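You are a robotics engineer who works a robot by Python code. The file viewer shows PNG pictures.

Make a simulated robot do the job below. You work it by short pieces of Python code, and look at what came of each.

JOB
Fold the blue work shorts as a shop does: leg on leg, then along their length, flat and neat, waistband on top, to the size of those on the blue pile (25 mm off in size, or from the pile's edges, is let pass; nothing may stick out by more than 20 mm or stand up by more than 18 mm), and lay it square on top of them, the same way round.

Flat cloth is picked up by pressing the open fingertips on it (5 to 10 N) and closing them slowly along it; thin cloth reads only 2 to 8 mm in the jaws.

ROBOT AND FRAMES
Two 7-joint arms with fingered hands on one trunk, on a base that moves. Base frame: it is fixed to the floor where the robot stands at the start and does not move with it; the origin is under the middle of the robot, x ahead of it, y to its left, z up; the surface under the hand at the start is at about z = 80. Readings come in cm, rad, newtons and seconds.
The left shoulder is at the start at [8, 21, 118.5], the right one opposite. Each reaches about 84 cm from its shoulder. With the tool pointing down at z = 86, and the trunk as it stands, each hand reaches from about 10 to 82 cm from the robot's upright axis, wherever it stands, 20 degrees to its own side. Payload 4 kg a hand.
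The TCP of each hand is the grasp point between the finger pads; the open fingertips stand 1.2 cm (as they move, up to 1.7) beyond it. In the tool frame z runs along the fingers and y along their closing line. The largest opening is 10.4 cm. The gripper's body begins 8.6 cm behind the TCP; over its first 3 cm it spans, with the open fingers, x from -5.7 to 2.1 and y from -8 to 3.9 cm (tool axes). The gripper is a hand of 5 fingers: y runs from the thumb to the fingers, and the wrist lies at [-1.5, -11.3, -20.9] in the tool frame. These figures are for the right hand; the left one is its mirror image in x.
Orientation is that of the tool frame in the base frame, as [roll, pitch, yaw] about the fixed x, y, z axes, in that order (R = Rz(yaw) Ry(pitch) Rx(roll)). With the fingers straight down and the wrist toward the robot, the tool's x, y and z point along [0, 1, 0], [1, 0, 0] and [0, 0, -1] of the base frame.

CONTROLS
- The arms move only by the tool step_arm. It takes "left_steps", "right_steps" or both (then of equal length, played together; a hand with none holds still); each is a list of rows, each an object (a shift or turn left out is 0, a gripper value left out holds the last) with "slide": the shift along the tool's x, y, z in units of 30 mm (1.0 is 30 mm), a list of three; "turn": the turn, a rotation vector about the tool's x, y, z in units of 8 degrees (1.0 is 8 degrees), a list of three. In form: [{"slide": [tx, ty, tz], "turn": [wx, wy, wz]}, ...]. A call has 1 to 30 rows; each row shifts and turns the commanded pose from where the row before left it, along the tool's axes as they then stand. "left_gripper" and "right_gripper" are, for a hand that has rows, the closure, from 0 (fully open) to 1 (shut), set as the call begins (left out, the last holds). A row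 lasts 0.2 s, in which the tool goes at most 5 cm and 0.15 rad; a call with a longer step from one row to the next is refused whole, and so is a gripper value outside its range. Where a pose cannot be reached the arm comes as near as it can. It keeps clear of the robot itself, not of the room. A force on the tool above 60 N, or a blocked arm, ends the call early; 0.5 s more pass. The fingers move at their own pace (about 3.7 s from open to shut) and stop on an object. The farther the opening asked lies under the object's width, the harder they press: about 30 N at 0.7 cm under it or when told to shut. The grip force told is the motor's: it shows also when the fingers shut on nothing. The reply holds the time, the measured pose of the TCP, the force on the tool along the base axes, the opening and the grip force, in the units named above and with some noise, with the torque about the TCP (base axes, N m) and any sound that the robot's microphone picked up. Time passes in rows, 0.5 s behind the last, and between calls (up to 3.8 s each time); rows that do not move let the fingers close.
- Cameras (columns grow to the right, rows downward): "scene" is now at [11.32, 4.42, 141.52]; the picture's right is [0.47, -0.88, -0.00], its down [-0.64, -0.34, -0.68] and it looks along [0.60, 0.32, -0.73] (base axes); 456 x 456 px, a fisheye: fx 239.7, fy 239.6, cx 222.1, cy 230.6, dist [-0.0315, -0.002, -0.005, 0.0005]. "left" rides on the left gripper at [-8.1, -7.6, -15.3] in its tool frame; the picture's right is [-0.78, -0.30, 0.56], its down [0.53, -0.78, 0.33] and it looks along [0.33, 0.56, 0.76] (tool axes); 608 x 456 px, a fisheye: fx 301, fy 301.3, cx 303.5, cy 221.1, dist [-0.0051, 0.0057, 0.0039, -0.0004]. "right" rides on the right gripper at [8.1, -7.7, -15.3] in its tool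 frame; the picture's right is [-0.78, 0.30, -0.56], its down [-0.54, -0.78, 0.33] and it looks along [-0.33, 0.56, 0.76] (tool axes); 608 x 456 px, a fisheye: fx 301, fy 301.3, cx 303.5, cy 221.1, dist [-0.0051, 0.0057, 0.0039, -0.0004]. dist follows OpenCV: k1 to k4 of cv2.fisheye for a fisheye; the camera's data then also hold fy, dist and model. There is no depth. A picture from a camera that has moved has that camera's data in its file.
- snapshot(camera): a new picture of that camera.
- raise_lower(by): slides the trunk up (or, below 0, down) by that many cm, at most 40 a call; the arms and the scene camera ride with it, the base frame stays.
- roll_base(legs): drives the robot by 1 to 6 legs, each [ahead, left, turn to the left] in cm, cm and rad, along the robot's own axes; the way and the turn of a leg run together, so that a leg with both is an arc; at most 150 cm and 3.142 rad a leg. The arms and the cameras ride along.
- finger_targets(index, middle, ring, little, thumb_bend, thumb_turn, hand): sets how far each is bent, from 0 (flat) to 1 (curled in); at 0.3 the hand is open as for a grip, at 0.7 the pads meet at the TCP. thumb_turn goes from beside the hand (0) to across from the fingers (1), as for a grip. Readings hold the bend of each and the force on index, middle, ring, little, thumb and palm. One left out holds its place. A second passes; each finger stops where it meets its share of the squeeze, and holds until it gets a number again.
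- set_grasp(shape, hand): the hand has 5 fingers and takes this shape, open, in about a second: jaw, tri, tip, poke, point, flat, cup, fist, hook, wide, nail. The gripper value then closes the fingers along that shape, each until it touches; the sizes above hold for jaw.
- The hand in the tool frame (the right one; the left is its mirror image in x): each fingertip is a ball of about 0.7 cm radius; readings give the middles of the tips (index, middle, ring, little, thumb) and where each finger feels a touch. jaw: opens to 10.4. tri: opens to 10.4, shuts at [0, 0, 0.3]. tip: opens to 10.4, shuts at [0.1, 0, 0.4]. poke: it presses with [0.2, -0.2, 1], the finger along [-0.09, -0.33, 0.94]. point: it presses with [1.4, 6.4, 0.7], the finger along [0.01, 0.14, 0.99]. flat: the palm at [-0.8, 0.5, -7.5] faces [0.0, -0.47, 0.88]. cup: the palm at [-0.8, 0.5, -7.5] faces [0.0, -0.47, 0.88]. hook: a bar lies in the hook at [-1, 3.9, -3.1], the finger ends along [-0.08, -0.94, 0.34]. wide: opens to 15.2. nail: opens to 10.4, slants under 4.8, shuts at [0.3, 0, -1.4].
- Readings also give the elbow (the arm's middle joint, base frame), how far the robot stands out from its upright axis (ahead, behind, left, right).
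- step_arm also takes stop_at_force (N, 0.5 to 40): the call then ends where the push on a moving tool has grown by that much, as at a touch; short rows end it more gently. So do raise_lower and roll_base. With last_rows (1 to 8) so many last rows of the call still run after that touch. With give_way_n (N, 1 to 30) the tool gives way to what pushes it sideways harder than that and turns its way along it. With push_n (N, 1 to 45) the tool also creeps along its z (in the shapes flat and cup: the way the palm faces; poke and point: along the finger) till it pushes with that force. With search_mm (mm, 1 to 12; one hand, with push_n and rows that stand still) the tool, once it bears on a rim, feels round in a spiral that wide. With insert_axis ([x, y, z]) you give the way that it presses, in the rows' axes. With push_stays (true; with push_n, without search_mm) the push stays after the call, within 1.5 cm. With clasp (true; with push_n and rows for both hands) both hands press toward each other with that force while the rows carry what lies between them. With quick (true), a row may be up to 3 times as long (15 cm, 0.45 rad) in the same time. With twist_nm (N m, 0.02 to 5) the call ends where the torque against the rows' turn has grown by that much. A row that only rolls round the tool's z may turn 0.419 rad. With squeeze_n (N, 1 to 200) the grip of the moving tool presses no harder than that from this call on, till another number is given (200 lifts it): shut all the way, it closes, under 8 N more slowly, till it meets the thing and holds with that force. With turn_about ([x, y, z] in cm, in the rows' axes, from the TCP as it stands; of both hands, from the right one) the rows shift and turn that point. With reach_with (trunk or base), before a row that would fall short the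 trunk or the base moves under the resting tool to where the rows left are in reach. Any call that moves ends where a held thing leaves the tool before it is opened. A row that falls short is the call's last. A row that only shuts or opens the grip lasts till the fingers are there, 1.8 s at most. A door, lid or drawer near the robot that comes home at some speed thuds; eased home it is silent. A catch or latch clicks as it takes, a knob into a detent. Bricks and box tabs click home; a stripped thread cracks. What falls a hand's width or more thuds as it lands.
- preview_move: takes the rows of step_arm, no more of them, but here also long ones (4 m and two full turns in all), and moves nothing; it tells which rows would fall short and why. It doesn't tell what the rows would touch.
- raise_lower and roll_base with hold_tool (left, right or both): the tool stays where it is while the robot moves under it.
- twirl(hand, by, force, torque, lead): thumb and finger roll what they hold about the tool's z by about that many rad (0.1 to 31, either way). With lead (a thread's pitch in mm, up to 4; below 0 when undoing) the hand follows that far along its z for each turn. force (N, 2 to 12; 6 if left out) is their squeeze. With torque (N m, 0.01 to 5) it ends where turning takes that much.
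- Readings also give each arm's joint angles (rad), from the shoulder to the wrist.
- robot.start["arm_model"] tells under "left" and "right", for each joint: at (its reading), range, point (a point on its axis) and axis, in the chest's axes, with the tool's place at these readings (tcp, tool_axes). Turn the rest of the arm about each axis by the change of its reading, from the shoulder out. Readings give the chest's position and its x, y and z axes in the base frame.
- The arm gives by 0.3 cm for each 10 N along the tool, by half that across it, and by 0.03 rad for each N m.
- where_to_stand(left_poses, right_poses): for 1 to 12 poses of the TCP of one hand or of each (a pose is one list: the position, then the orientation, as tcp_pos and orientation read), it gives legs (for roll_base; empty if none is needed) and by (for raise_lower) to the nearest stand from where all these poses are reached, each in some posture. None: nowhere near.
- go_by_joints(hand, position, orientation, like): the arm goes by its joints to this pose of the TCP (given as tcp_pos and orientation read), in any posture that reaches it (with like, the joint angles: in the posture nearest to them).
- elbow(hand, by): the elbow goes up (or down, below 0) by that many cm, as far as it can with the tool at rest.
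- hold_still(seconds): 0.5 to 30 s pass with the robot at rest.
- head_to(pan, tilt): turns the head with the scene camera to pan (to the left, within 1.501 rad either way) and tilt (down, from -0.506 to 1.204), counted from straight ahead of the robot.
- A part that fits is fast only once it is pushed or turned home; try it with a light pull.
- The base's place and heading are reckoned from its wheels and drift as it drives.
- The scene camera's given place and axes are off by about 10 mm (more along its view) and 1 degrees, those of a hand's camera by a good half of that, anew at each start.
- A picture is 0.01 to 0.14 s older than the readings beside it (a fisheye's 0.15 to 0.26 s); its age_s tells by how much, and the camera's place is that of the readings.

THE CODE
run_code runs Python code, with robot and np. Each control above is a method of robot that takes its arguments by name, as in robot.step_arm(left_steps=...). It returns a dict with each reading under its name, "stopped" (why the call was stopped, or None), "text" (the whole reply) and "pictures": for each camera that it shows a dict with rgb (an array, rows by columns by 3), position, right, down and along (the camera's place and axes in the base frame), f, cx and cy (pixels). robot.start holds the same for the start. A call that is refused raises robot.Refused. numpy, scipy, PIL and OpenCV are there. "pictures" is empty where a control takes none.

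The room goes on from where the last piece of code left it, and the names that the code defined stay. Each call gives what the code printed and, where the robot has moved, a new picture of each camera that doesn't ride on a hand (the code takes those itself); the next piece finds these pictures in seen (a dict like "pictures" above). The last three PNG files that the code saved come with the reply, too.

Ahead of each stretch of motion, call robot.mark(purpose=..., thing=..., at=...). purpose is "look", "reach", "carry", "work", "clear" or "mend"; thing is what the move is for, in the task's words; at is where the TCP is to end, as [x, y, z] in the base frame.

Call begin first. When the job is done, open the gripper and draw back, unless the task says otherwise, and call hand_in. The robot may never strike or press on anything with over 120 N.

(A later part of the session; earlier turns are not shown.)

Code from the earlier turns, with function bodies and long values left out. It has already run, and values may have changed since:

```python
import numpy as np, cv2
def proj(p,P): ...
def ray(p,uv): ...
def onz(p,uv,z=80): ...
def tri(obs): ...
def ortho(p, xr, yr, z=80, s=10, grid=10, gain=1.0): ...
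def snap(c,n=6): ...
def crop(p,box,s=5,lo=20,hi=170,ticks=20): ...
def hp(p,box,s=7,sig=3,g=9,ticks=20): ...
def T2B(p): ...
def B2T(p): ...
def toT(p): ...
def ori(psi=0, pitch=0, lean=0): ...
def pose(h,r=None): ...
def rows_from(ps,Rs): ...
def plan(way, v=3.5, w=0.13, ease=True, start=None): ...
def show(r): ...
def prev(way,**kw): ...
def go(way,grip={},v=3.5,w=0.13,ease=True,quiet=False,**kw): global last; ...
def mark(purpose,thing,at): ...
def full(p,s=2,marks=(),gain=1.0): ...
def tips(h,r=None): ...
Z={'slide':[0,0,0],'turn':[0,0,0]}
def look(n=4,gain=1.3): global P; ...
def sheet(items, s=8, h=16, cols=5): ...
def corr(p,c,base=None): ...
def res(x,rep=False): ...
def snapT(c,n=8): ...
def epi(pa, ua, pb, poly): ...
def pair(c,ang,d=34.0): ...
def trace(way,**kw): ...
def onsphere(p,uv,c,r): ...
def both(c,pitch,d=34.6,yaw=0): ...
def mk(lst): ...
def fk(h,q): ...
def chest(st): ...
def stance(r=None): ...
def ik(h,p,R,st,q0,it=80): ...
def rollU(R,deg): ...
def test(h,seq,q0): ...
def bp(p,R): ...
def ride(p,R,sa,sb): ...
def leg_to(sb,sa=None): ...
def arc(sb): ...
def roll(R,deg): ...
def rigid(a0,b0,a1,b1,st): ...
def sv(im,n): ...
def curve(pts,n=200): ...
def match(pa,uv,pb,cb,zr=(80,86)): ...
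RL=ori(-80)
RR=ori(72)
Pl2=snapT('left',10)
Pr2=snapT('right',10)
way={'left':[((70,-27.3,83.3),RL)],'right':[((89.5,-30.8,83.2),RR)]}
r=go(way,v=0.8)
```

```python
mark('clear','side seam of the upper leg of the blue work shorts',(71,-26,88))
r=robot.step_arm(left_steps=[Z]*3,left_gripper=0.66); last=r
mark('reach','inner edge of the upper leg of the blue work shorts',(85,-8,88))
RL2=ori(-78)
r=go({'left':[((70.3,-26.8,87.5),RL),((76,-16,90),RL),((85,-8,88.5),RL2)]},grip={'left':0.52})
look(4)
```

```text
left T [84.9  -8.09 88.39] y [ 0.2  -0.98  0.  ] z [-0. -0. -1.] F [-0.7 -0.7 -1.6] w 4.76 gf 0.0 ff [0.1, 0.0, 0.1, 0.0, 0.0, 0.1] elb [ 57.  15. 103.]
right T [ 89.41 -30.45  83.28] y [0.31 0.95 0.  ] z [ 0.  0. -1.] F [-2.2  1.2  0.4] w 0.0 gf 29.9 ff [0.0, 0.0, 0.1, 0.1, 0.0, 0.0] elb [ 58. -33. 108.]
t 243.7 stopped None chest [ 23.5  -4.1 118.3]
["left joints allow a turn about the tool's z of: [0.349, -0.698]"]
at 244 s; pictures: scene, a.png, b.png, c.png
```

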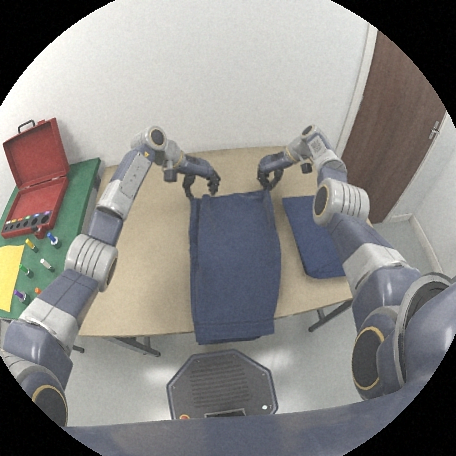

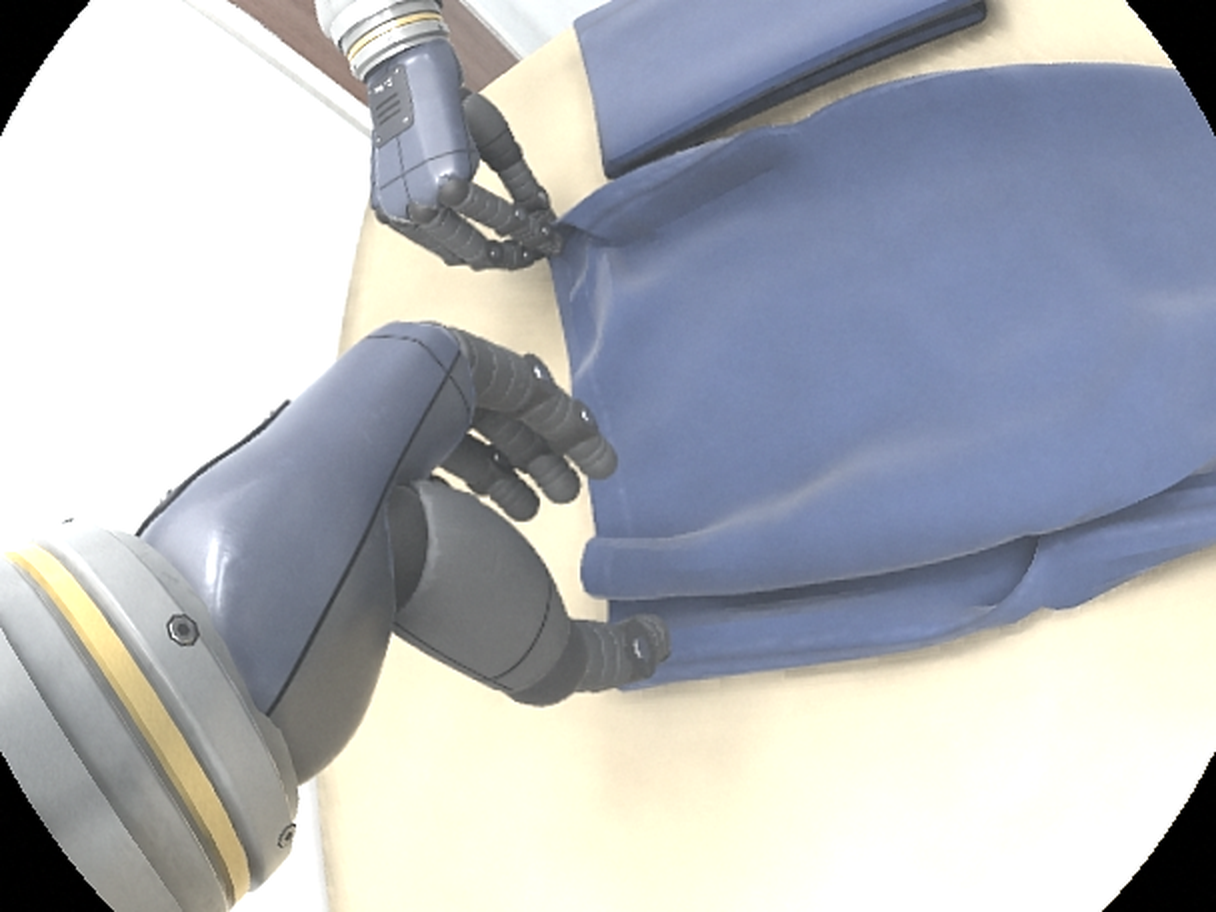

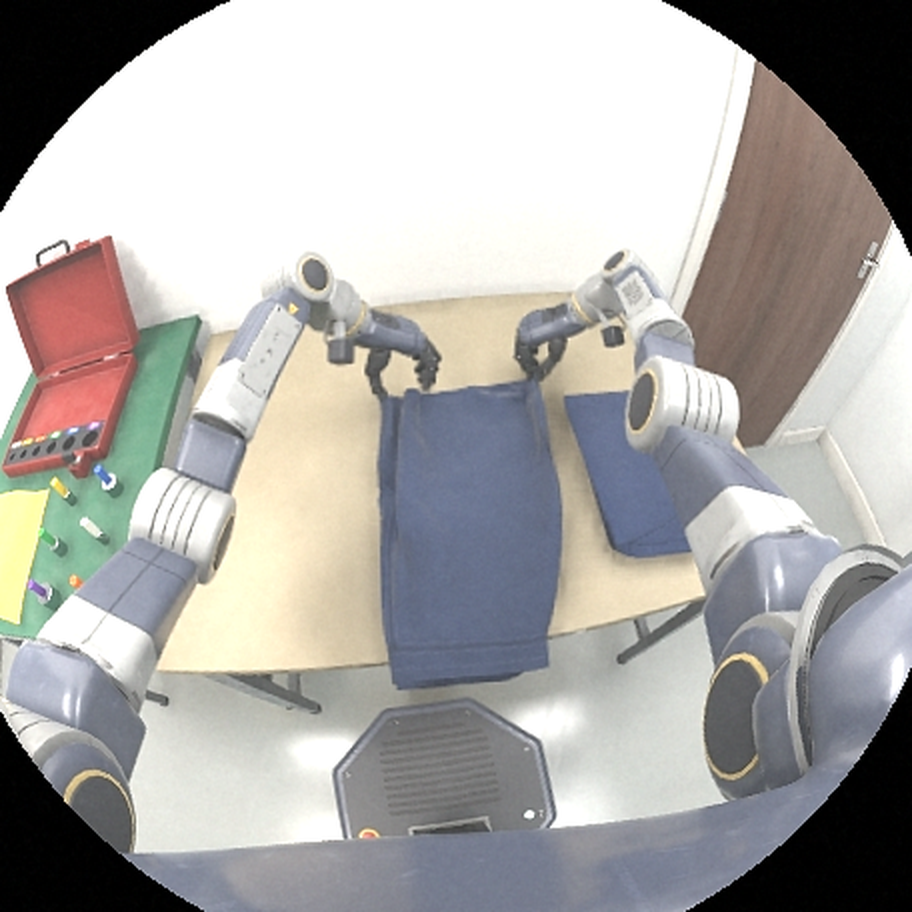

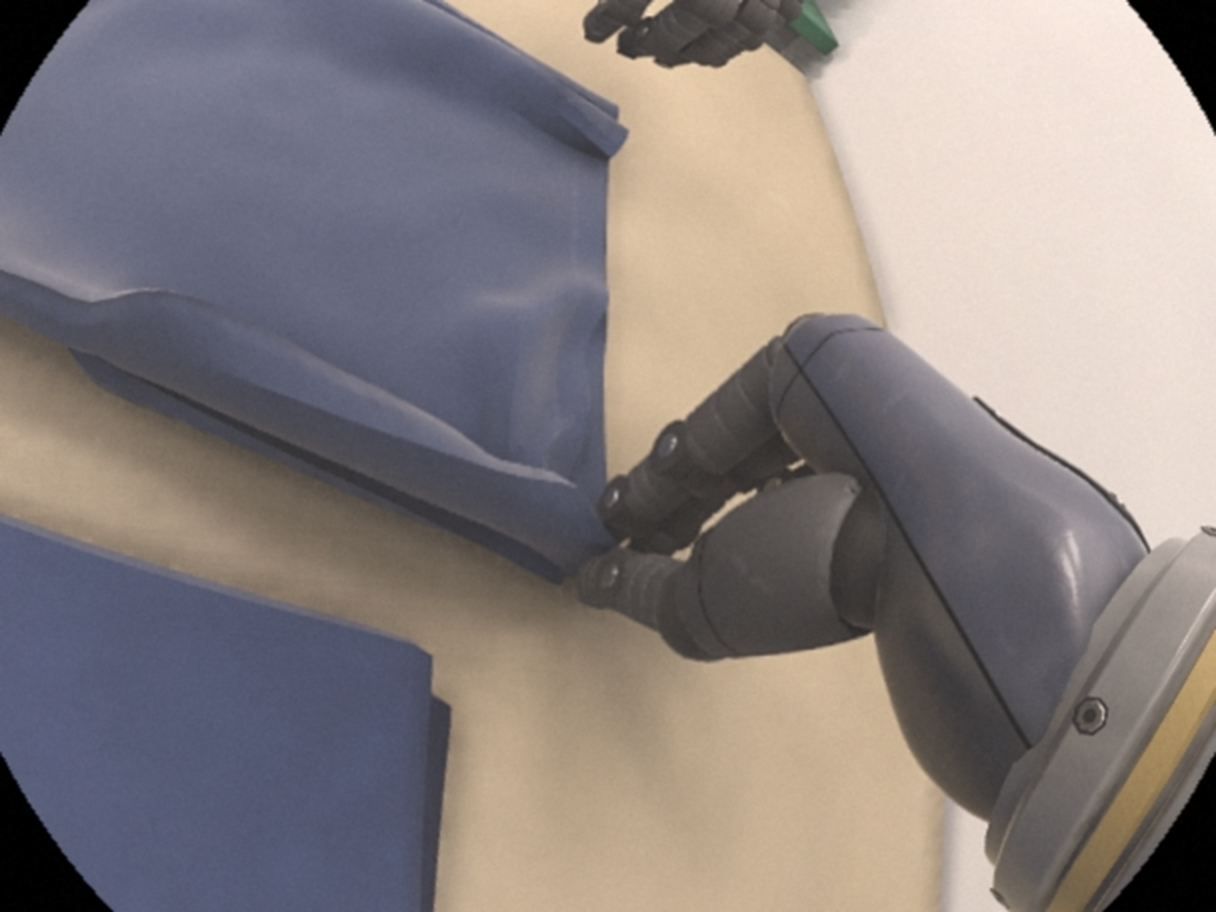

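```python
Pl=snapT('left',10); Ps=snapT('scene',10); Pr=snapT('right',10)
sv(crop(Pl,(270,220,450,360),s=6,lo=60,hi=190),'a.png')
sv(crop(Pr,(200,0,330,110),s=8,lo=35,hi=130),'b.png')
sv(ortho(Ps,(38,98),(-40,8),z=81.5,s=16,grid=5,gain=1.6),'c.png')
```

```text
at 244 s; pictures: a.png, b.png, c.png
```

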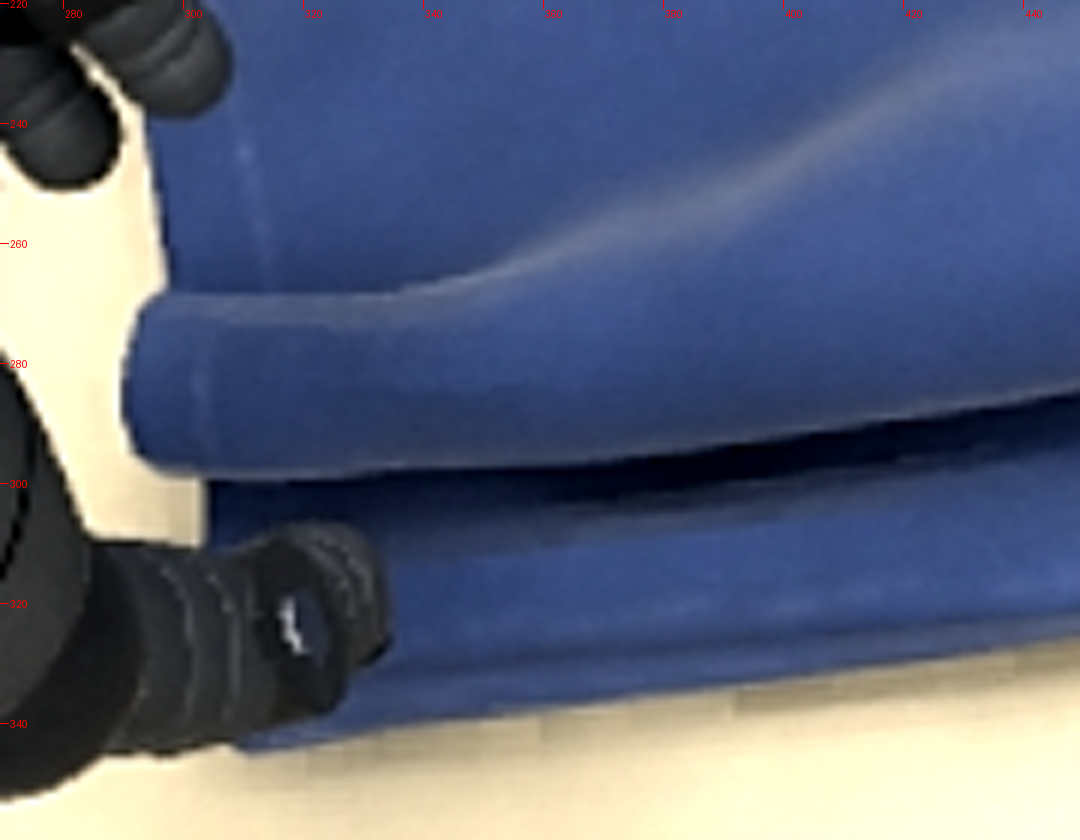

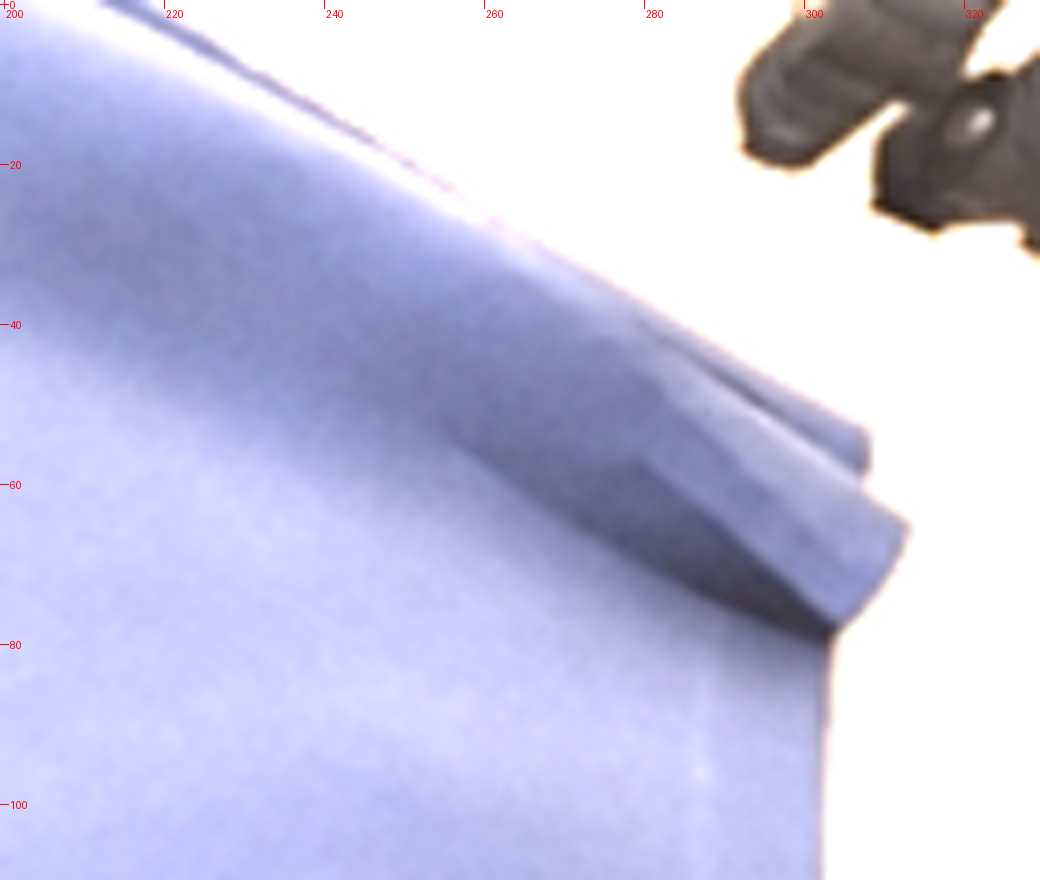

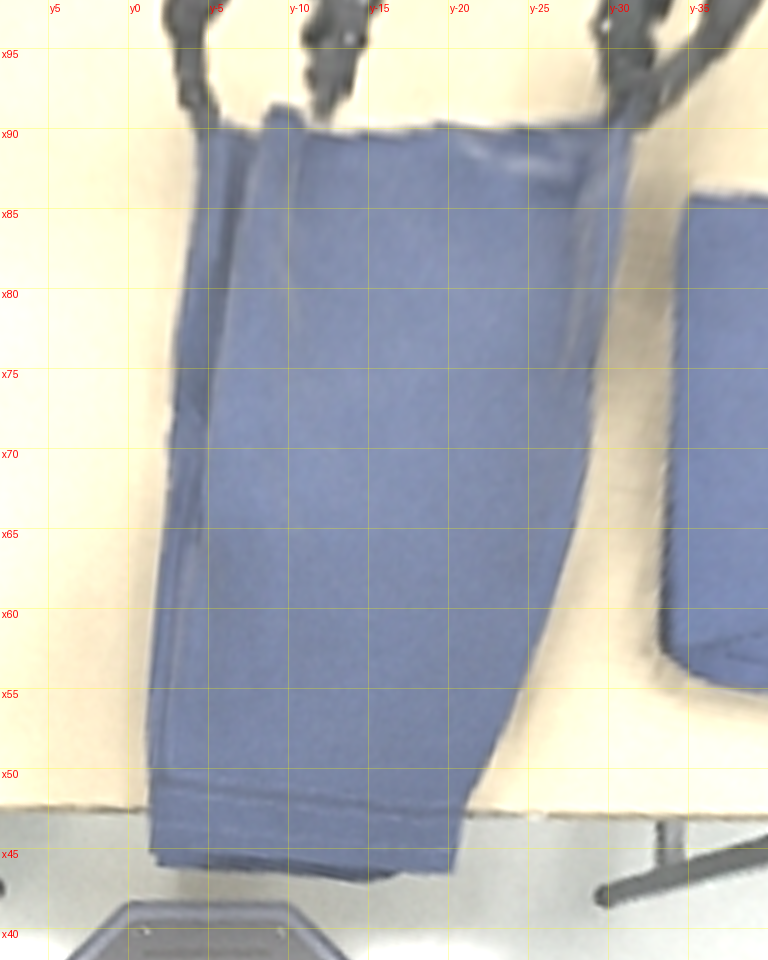

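```python
cl=curve([(297,268),(293,271),(291,277),(290,283),(291,291),(294,296),(299,299)])
for uv in [(313,65),(310,72),(304,78)]:
    print(uv,match(Pr,uv,Pl,cl))
print('lower inner corner',tri([(Pl,(309,345)),(Pr,(308,54))]), onz(Pl,(309,345),81))
print('lower outer corner',onz(Pr,(281,291),80.8), 'lower edge',[np.round(onz(Pr,uv,80.8),1) for uv in [(200,255),(120,222),(50,193)]])
for uv in [(299,299),(340,298),(380,294),(420,289),(470,281),(515,268)]:
    print(uv,[np.round(onz(Pl,uv,z),1) for z in (82,83)])
```

```text
(313, 65) (array([89.4, -9.8, 83.6]), np.float64(1.64))
(310, 72) (array([ 89.4, -10.5,  83.1]), np.float64(0.05))
(304, 78) (array([ 89.1, -11.3,  82.6]), np.float64(0.34))
lower inner corner (array([89.91884523, -4.52842551, 81.40881093]), [array([-2.8,  0.4]), array([-2.2, -0.1])]) [89.88194068 -4.55509373 81.        ]
lower outer corner [ 89.20985265 -30.93535363  80.8       ] lower edge [array([ 83.4, -29.7,  80.8]), array([ 78.2, -29. ,  80.8]), array([ 73.4, -28.6,  80.8])]
(299, 299) [array([89.6, -8.7, 82. ]), array([89. , -8.4, 83. ])]
(340, 298) [array([85.6, -7.7, 82. ]), array([85.2, -7.5, 83. ])]
(380, 294) [array([82.2, -7.1, 82. ]), array([81.9, -6.9, 83. ])]
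(420, 289) [array([79. , -6.5, 82. ]), array([78.9, -6.3, 83. ])]
(470, 281) [array([75.3, -5.8, 82. ]), array([75.3, -5.6, 83. ])]
(515, 268) [array([71.9, -5.5, 82. ]), array([72. , -5.3, 83. ])]
at 244 s; pictures: none, as the robot has not moved
```

```python
r=go({'left':[((86.8,-9.3,85.5),RL2),((86.8,-9.3,82.6),RL2)]},grip={'left':0.57},v=2.0,quiet=True)
mark('work','inner edge of the upper leg of the blue work shorts',(87,-5.2,82.8))
r=robot.step_arm(left_steps=[Z]*7,left_gripper=1.0); last=r; show(r)
r=go({'left':[((86.9,-8.3,83.8),RL2),((87.0,-5.6,83.5),RL2)]},v=1.0)
look(4)
```

```text
left T [86.72 -9.23 82.52] y [ 0.21 -0.98  0.  ] z [-0. -0. -1.] F [-0.2  0.4 -1.7] w 0.0 gf 29.9 ff [0.0, 0.0, 0.0, 0.0, 0.0, 0.0] elb [ 57.  13. 105.]
right T [ 89.41 -30.46  83.28] y [0.31 0.95 0.  ] z [ 0.  0. -1.] F [-1.   1.8  0.3] w 0.0 gf 30.1 ff [0.1, 0.1, 0.1, 0.0, 0.0, 0.0] elb [ 58. -33. 108.]
t 248.9 stopped None chest [ 23.5  -4.1 118.3]
["left joints allow a turn about the tool's z of: [0.0, -0.698]"]
left T [86.98 -5.86 83.67] y [ 0.21 -0.98  0.  ] z [ 0. -0. -1.] F [ 0.6 -8.1 -1.5] w 0.0 gf 29.9 ff [0.1, 0.1, 0.0, 0.1, 0.1, 0.0] elb [ 57.  15. 104.]
right T [ 89.41 -30.13  83.33] y [0.31 0.95 0.  ] z [ 0.  0. -1.] F [-0.4  7.1  1.2] w 0.0 gf 30.6 ff [0.0, 0.0, 0.0, 0.0, 0.0, 0.1] elb [ 58. -33. 108.]
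t 250.3 stopped None chest [ 23.5  -4.1 118.3]
["left joints allow a turn about the tool's z of: [0.175, -0.698]"]
at 250 s; pictures: scene, a.png, b.png, c.png
```

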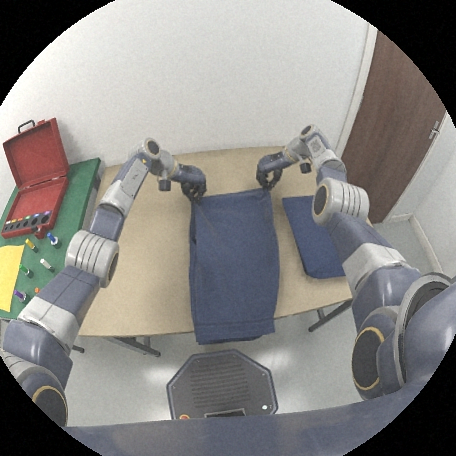

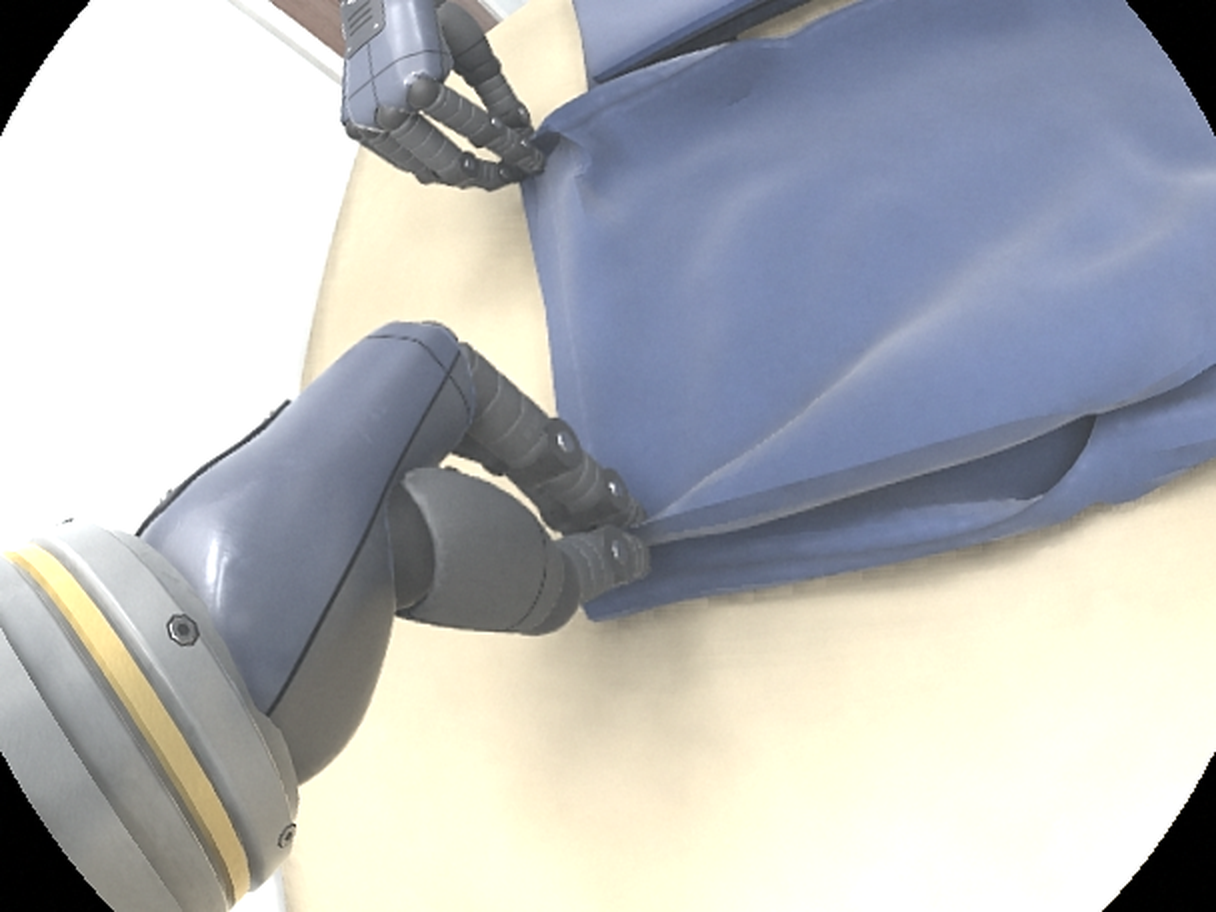

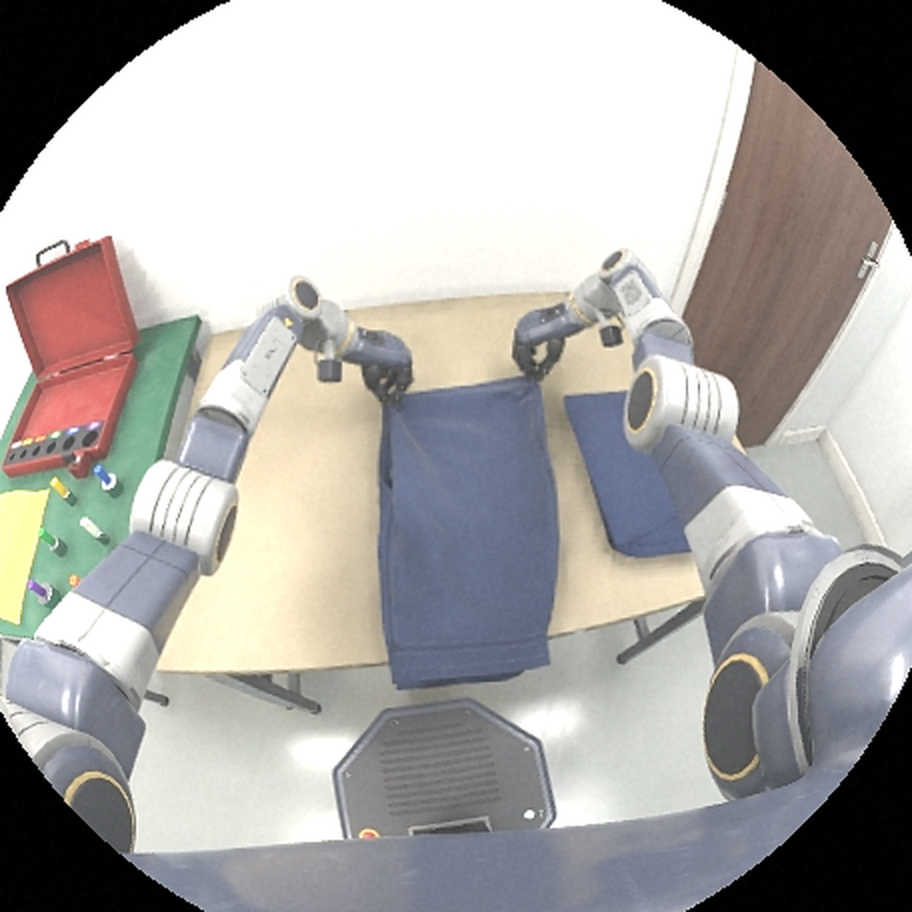

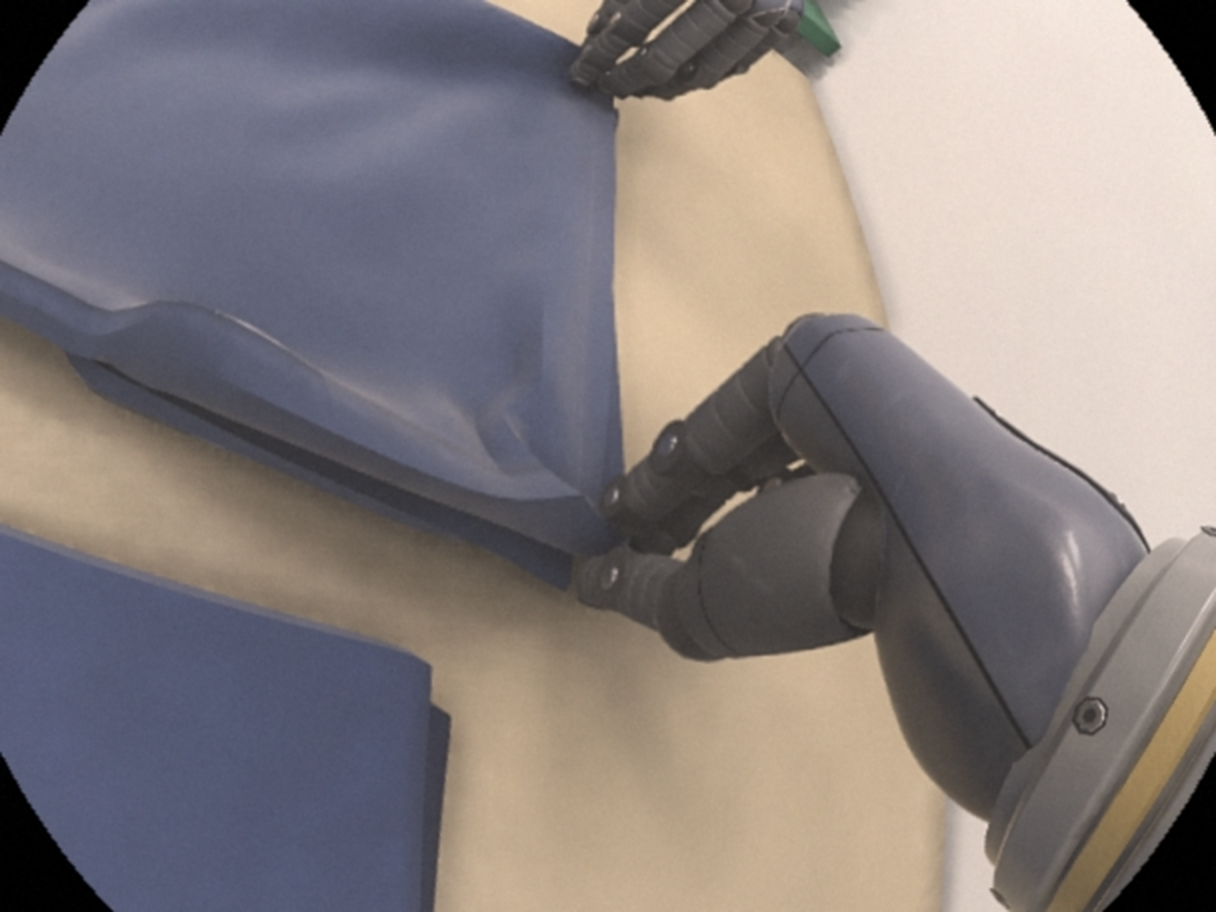

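```python
RL3=ori(-78,20)
r=go({'left':[((87.0,-5.3,82.5),RL3)],'right':[((89.2,-29.5,82.4),RR)]},v=1.0)
mark('clear','upper leg of the blue work shorts',(84,-2,90))
r=robot.step_arm(left_steps=[Z]*3,right_steps=[Z]*3,left_gripper=0.72,right_gripper=0.72); last=r
r=go({'left':[((87,-4,84.5),RL3),((84,-1,90),ori(-70,15))],'right':[((88.8,-30,85),RR),((85,-29,91),ori(60,5))]},v=2.0)
look(4)
```

```text
left T [86.99 -5.06 82.42] y [ 0.19 -0.92  0.34] z [ 0.08 -0.33 -0.94] F [-0.8 -4.2 -0.7] w 0.0 gf 30.0 ff [0.0, 0.0, 0.0, 0.0, 0.1, 0.0] elb [ 55.  17. 100.]
right T [ 89.2  -29.59  82.42] y [0.31 0.95 0.  ] z [ 0. -0. -1.] F [-0.   3.7  1.6] w 0.0 gf 29.7 ff [0.0, 0.1, 0.1, 0.0, 0.0, 0.0] elb [ 58. -32. 107.]
t 251.5 stopped None chest [ 23.5  -4.1 118.3]
["left joints allow a turn about the tool's z of: [0.175, -0.873]", "right joints allow a turn about the tool's z of: [2.793, 0.0]"]
left T [84.14 -0.97 90.06] y [ 0.33 -0.91  0.26] z [ 0.08 -0.24 -0.97] F [-0.2 -0.5 -2. ] w 3.01 gf 0.1 ff [0.0, 0.1, 0.0, 0.0, 0.0, 0.0] elb [52. 20. 97.]
right T [ 84.98 -29.08  91.02] y [0.5  0.86 0.09] z [ 0.04  0.08 -1.  ] F [ 0.8 -1.  -0.8] w 2.97 gf 0.0 ff [0.0, 0.0, 0.1, 0.0, 0.1, 0.0] elb [ 54. -30.  99.]
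t 256.2 stopped None chest [ 23.5  -4.  118.3]
["left joints allow a turn about the tool's z of: [0.873, -0.698]", "right joints allow a turn about the tool's z of: [3.316, -0.698]"]
at 256 s; pictures: scene, a.png, b.png, c.png
```

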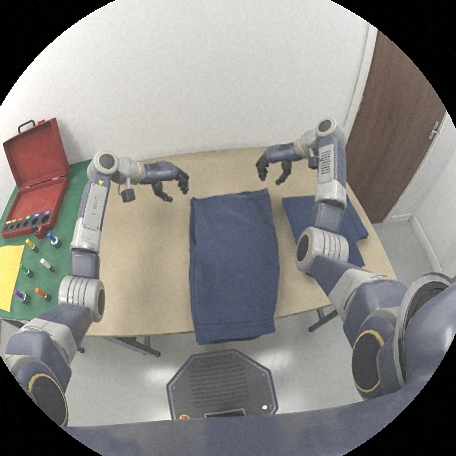

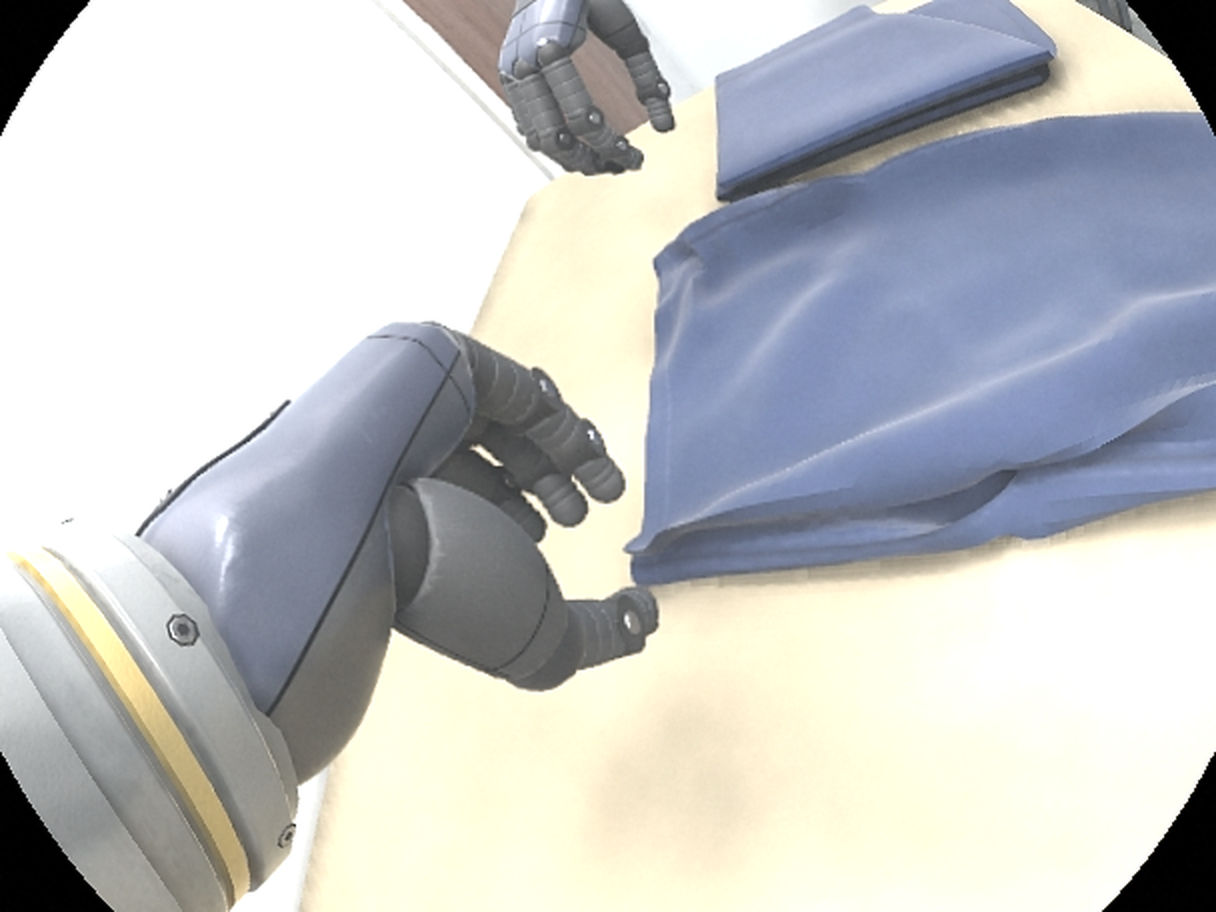

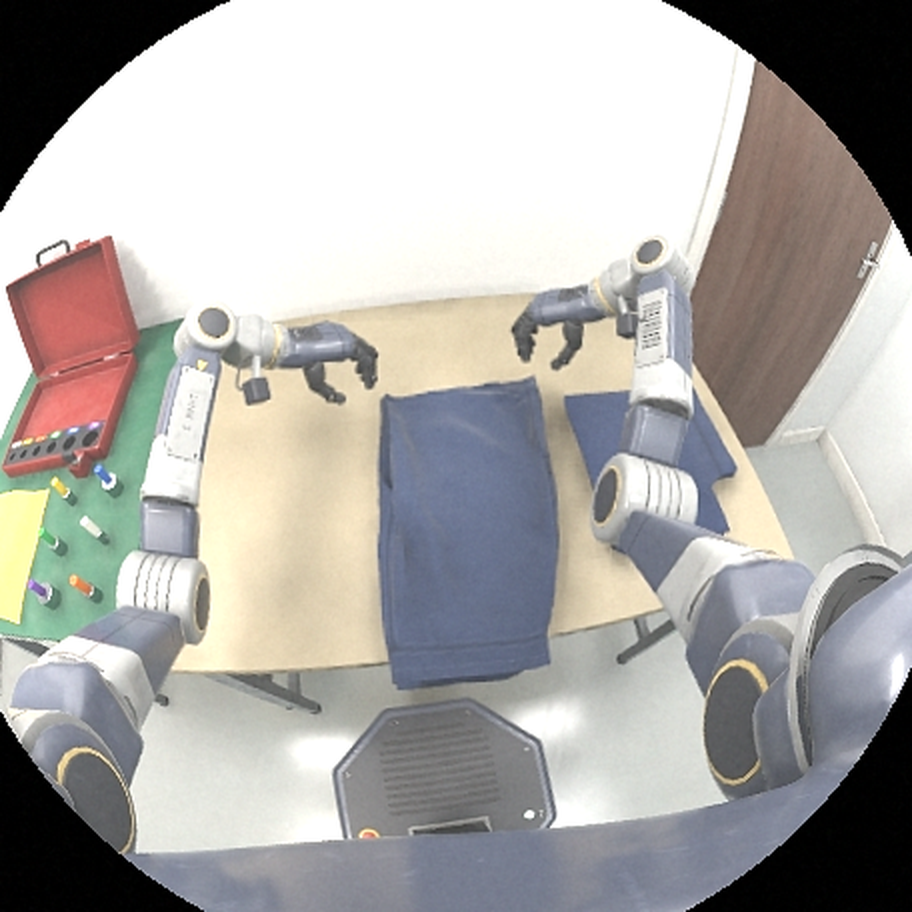

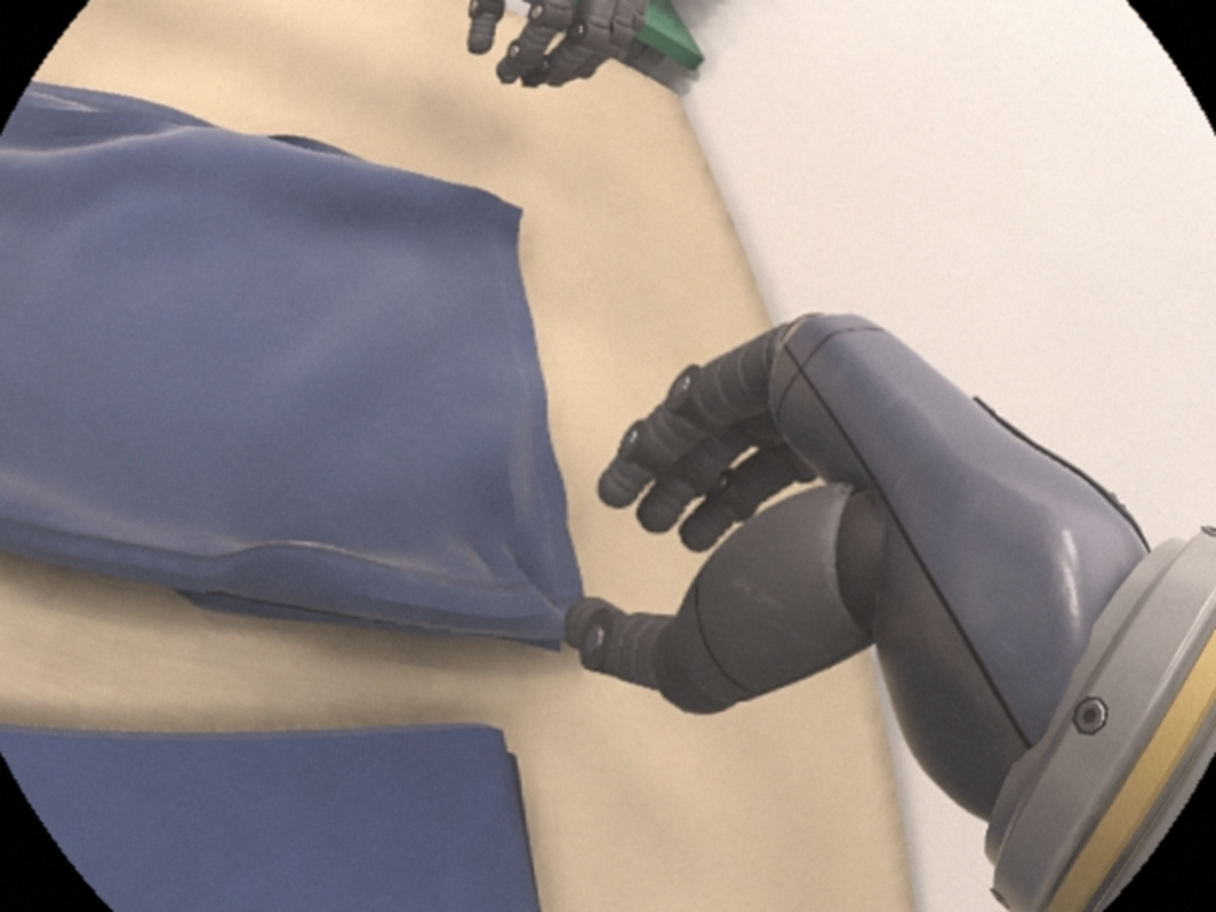

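```python
Pl=snapT('left',10); Ps=snapT('scene',10); Pr=snapT('right',10)
sv(crop(Pl,(300,40,608,310),s=4,lo=50,hi=190),'a.png')
sv(crop(Pr,(0,30,310,340),s=4,lo=35,hi=130),'b.png')
sv(ortho(Ps,(38,98),(-40,8),z=81.5,s=16,grid=5,gain=1.6),'c.png')
```

```text
at 256 s; pictures: a.png, b.png, c.png
```

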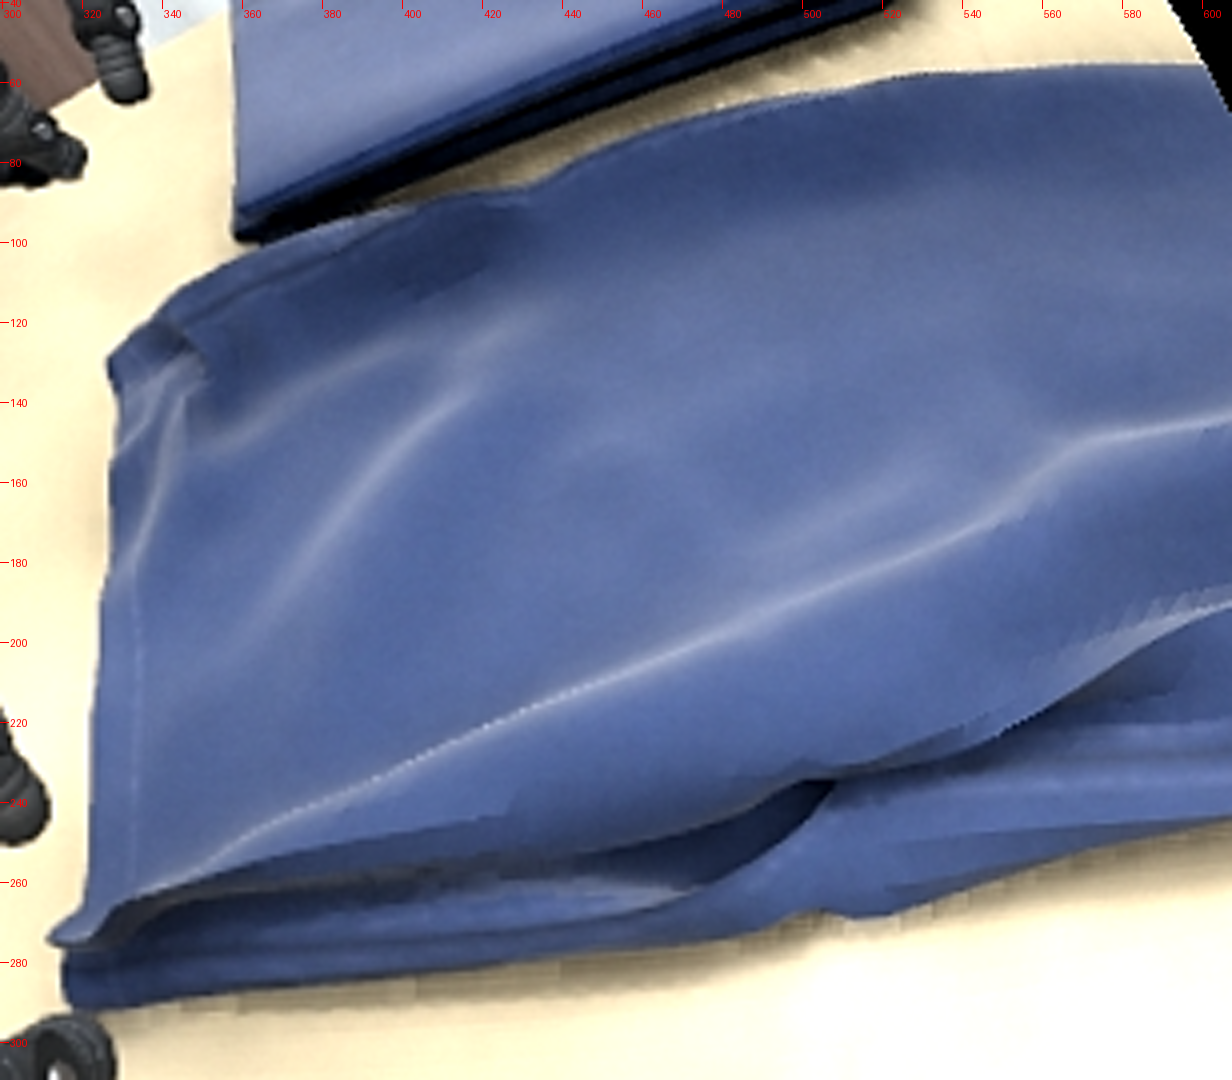

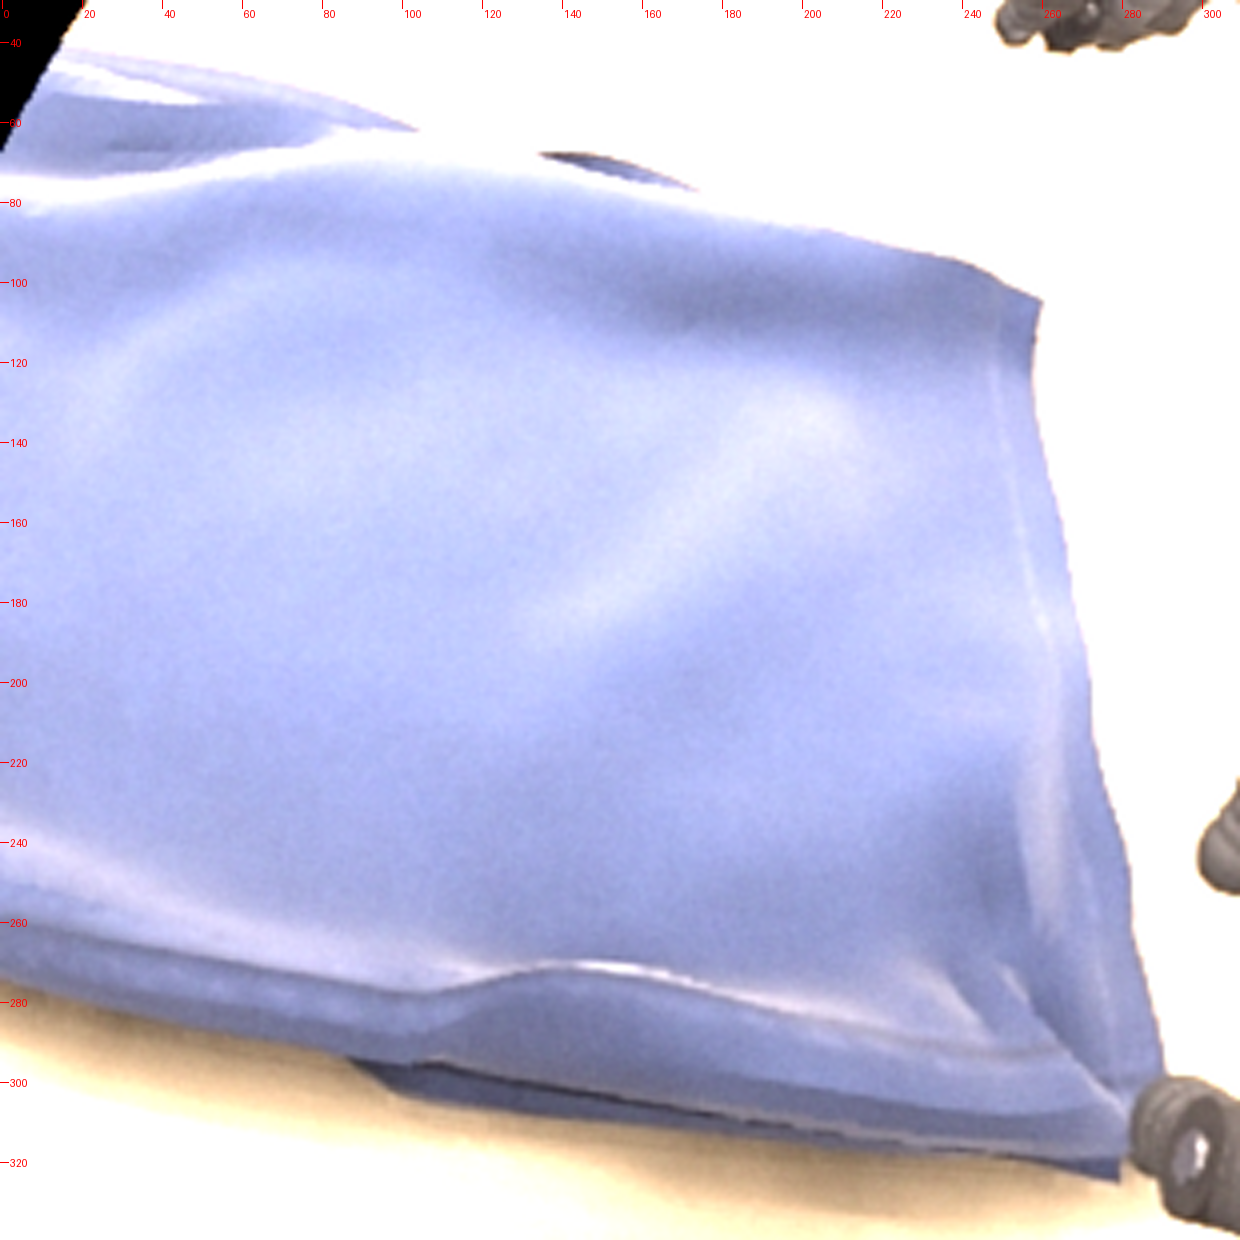

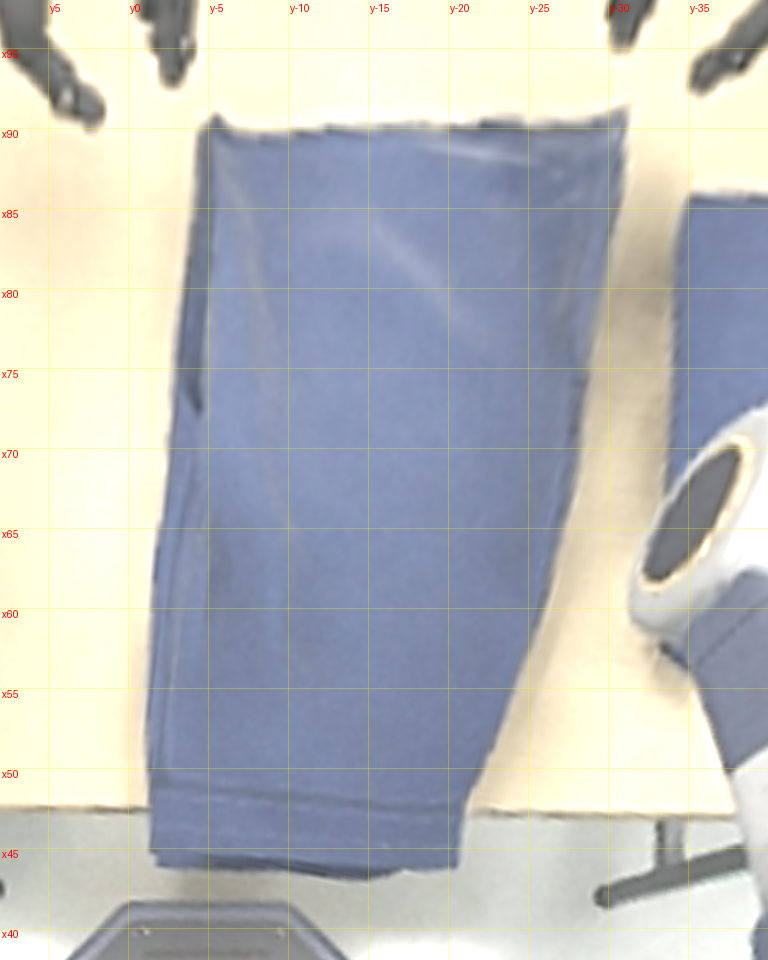

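```python
mark('reach','edges of the blue work shorts, to press them flat',(73,-6,75))
r=robot.set_grasp(shape='flat',hand='left'); last=r
r=robot.set_grasp(shape='flat',hand='right'); last=r
for h in ('left','right'):
    p,R=pose(h); t=(tips(h)-p)@R
    n=np.array([0,-0.47,0.883]); f=np.array([0,0.883,0.47]); pal=np.array([0.8 if h=='left' else -0.8,0.5,-7.5])
    print(h,np.round(t,1),'below palm plane',np.round((t-pal)@n,2),'ahead',np.round((t-pal)@f,1))
look(4)
```

```text
left [[-1.1  9.3 -2. ]
 [ 1.  10.6 -1.9]
 [ 3.2  9.7 -2.4]
 [ 5.5  7.5 -3.7]
 [-4.1  5.7 -4.7]] below palm plane [0.69 0.22 0.15 0.07 0.01] ahead [10.4 11.5 10.6  8.   5.9]
right [[ 1.2  9.4 -2.3]
 [-1.  10.3 -1.6]
 [-3.3  9.5 -2.1]
 [-5.4  7.  -3.1]
 [ 4.6  5.4 -4.6]] below palm plane [0.35 0.58 0.55 0.83 0.31] ahead [10.3 11.5 10.5  7.8  5.7]
at 258 s; pictures: scene, a.png, b.png, c.png
```

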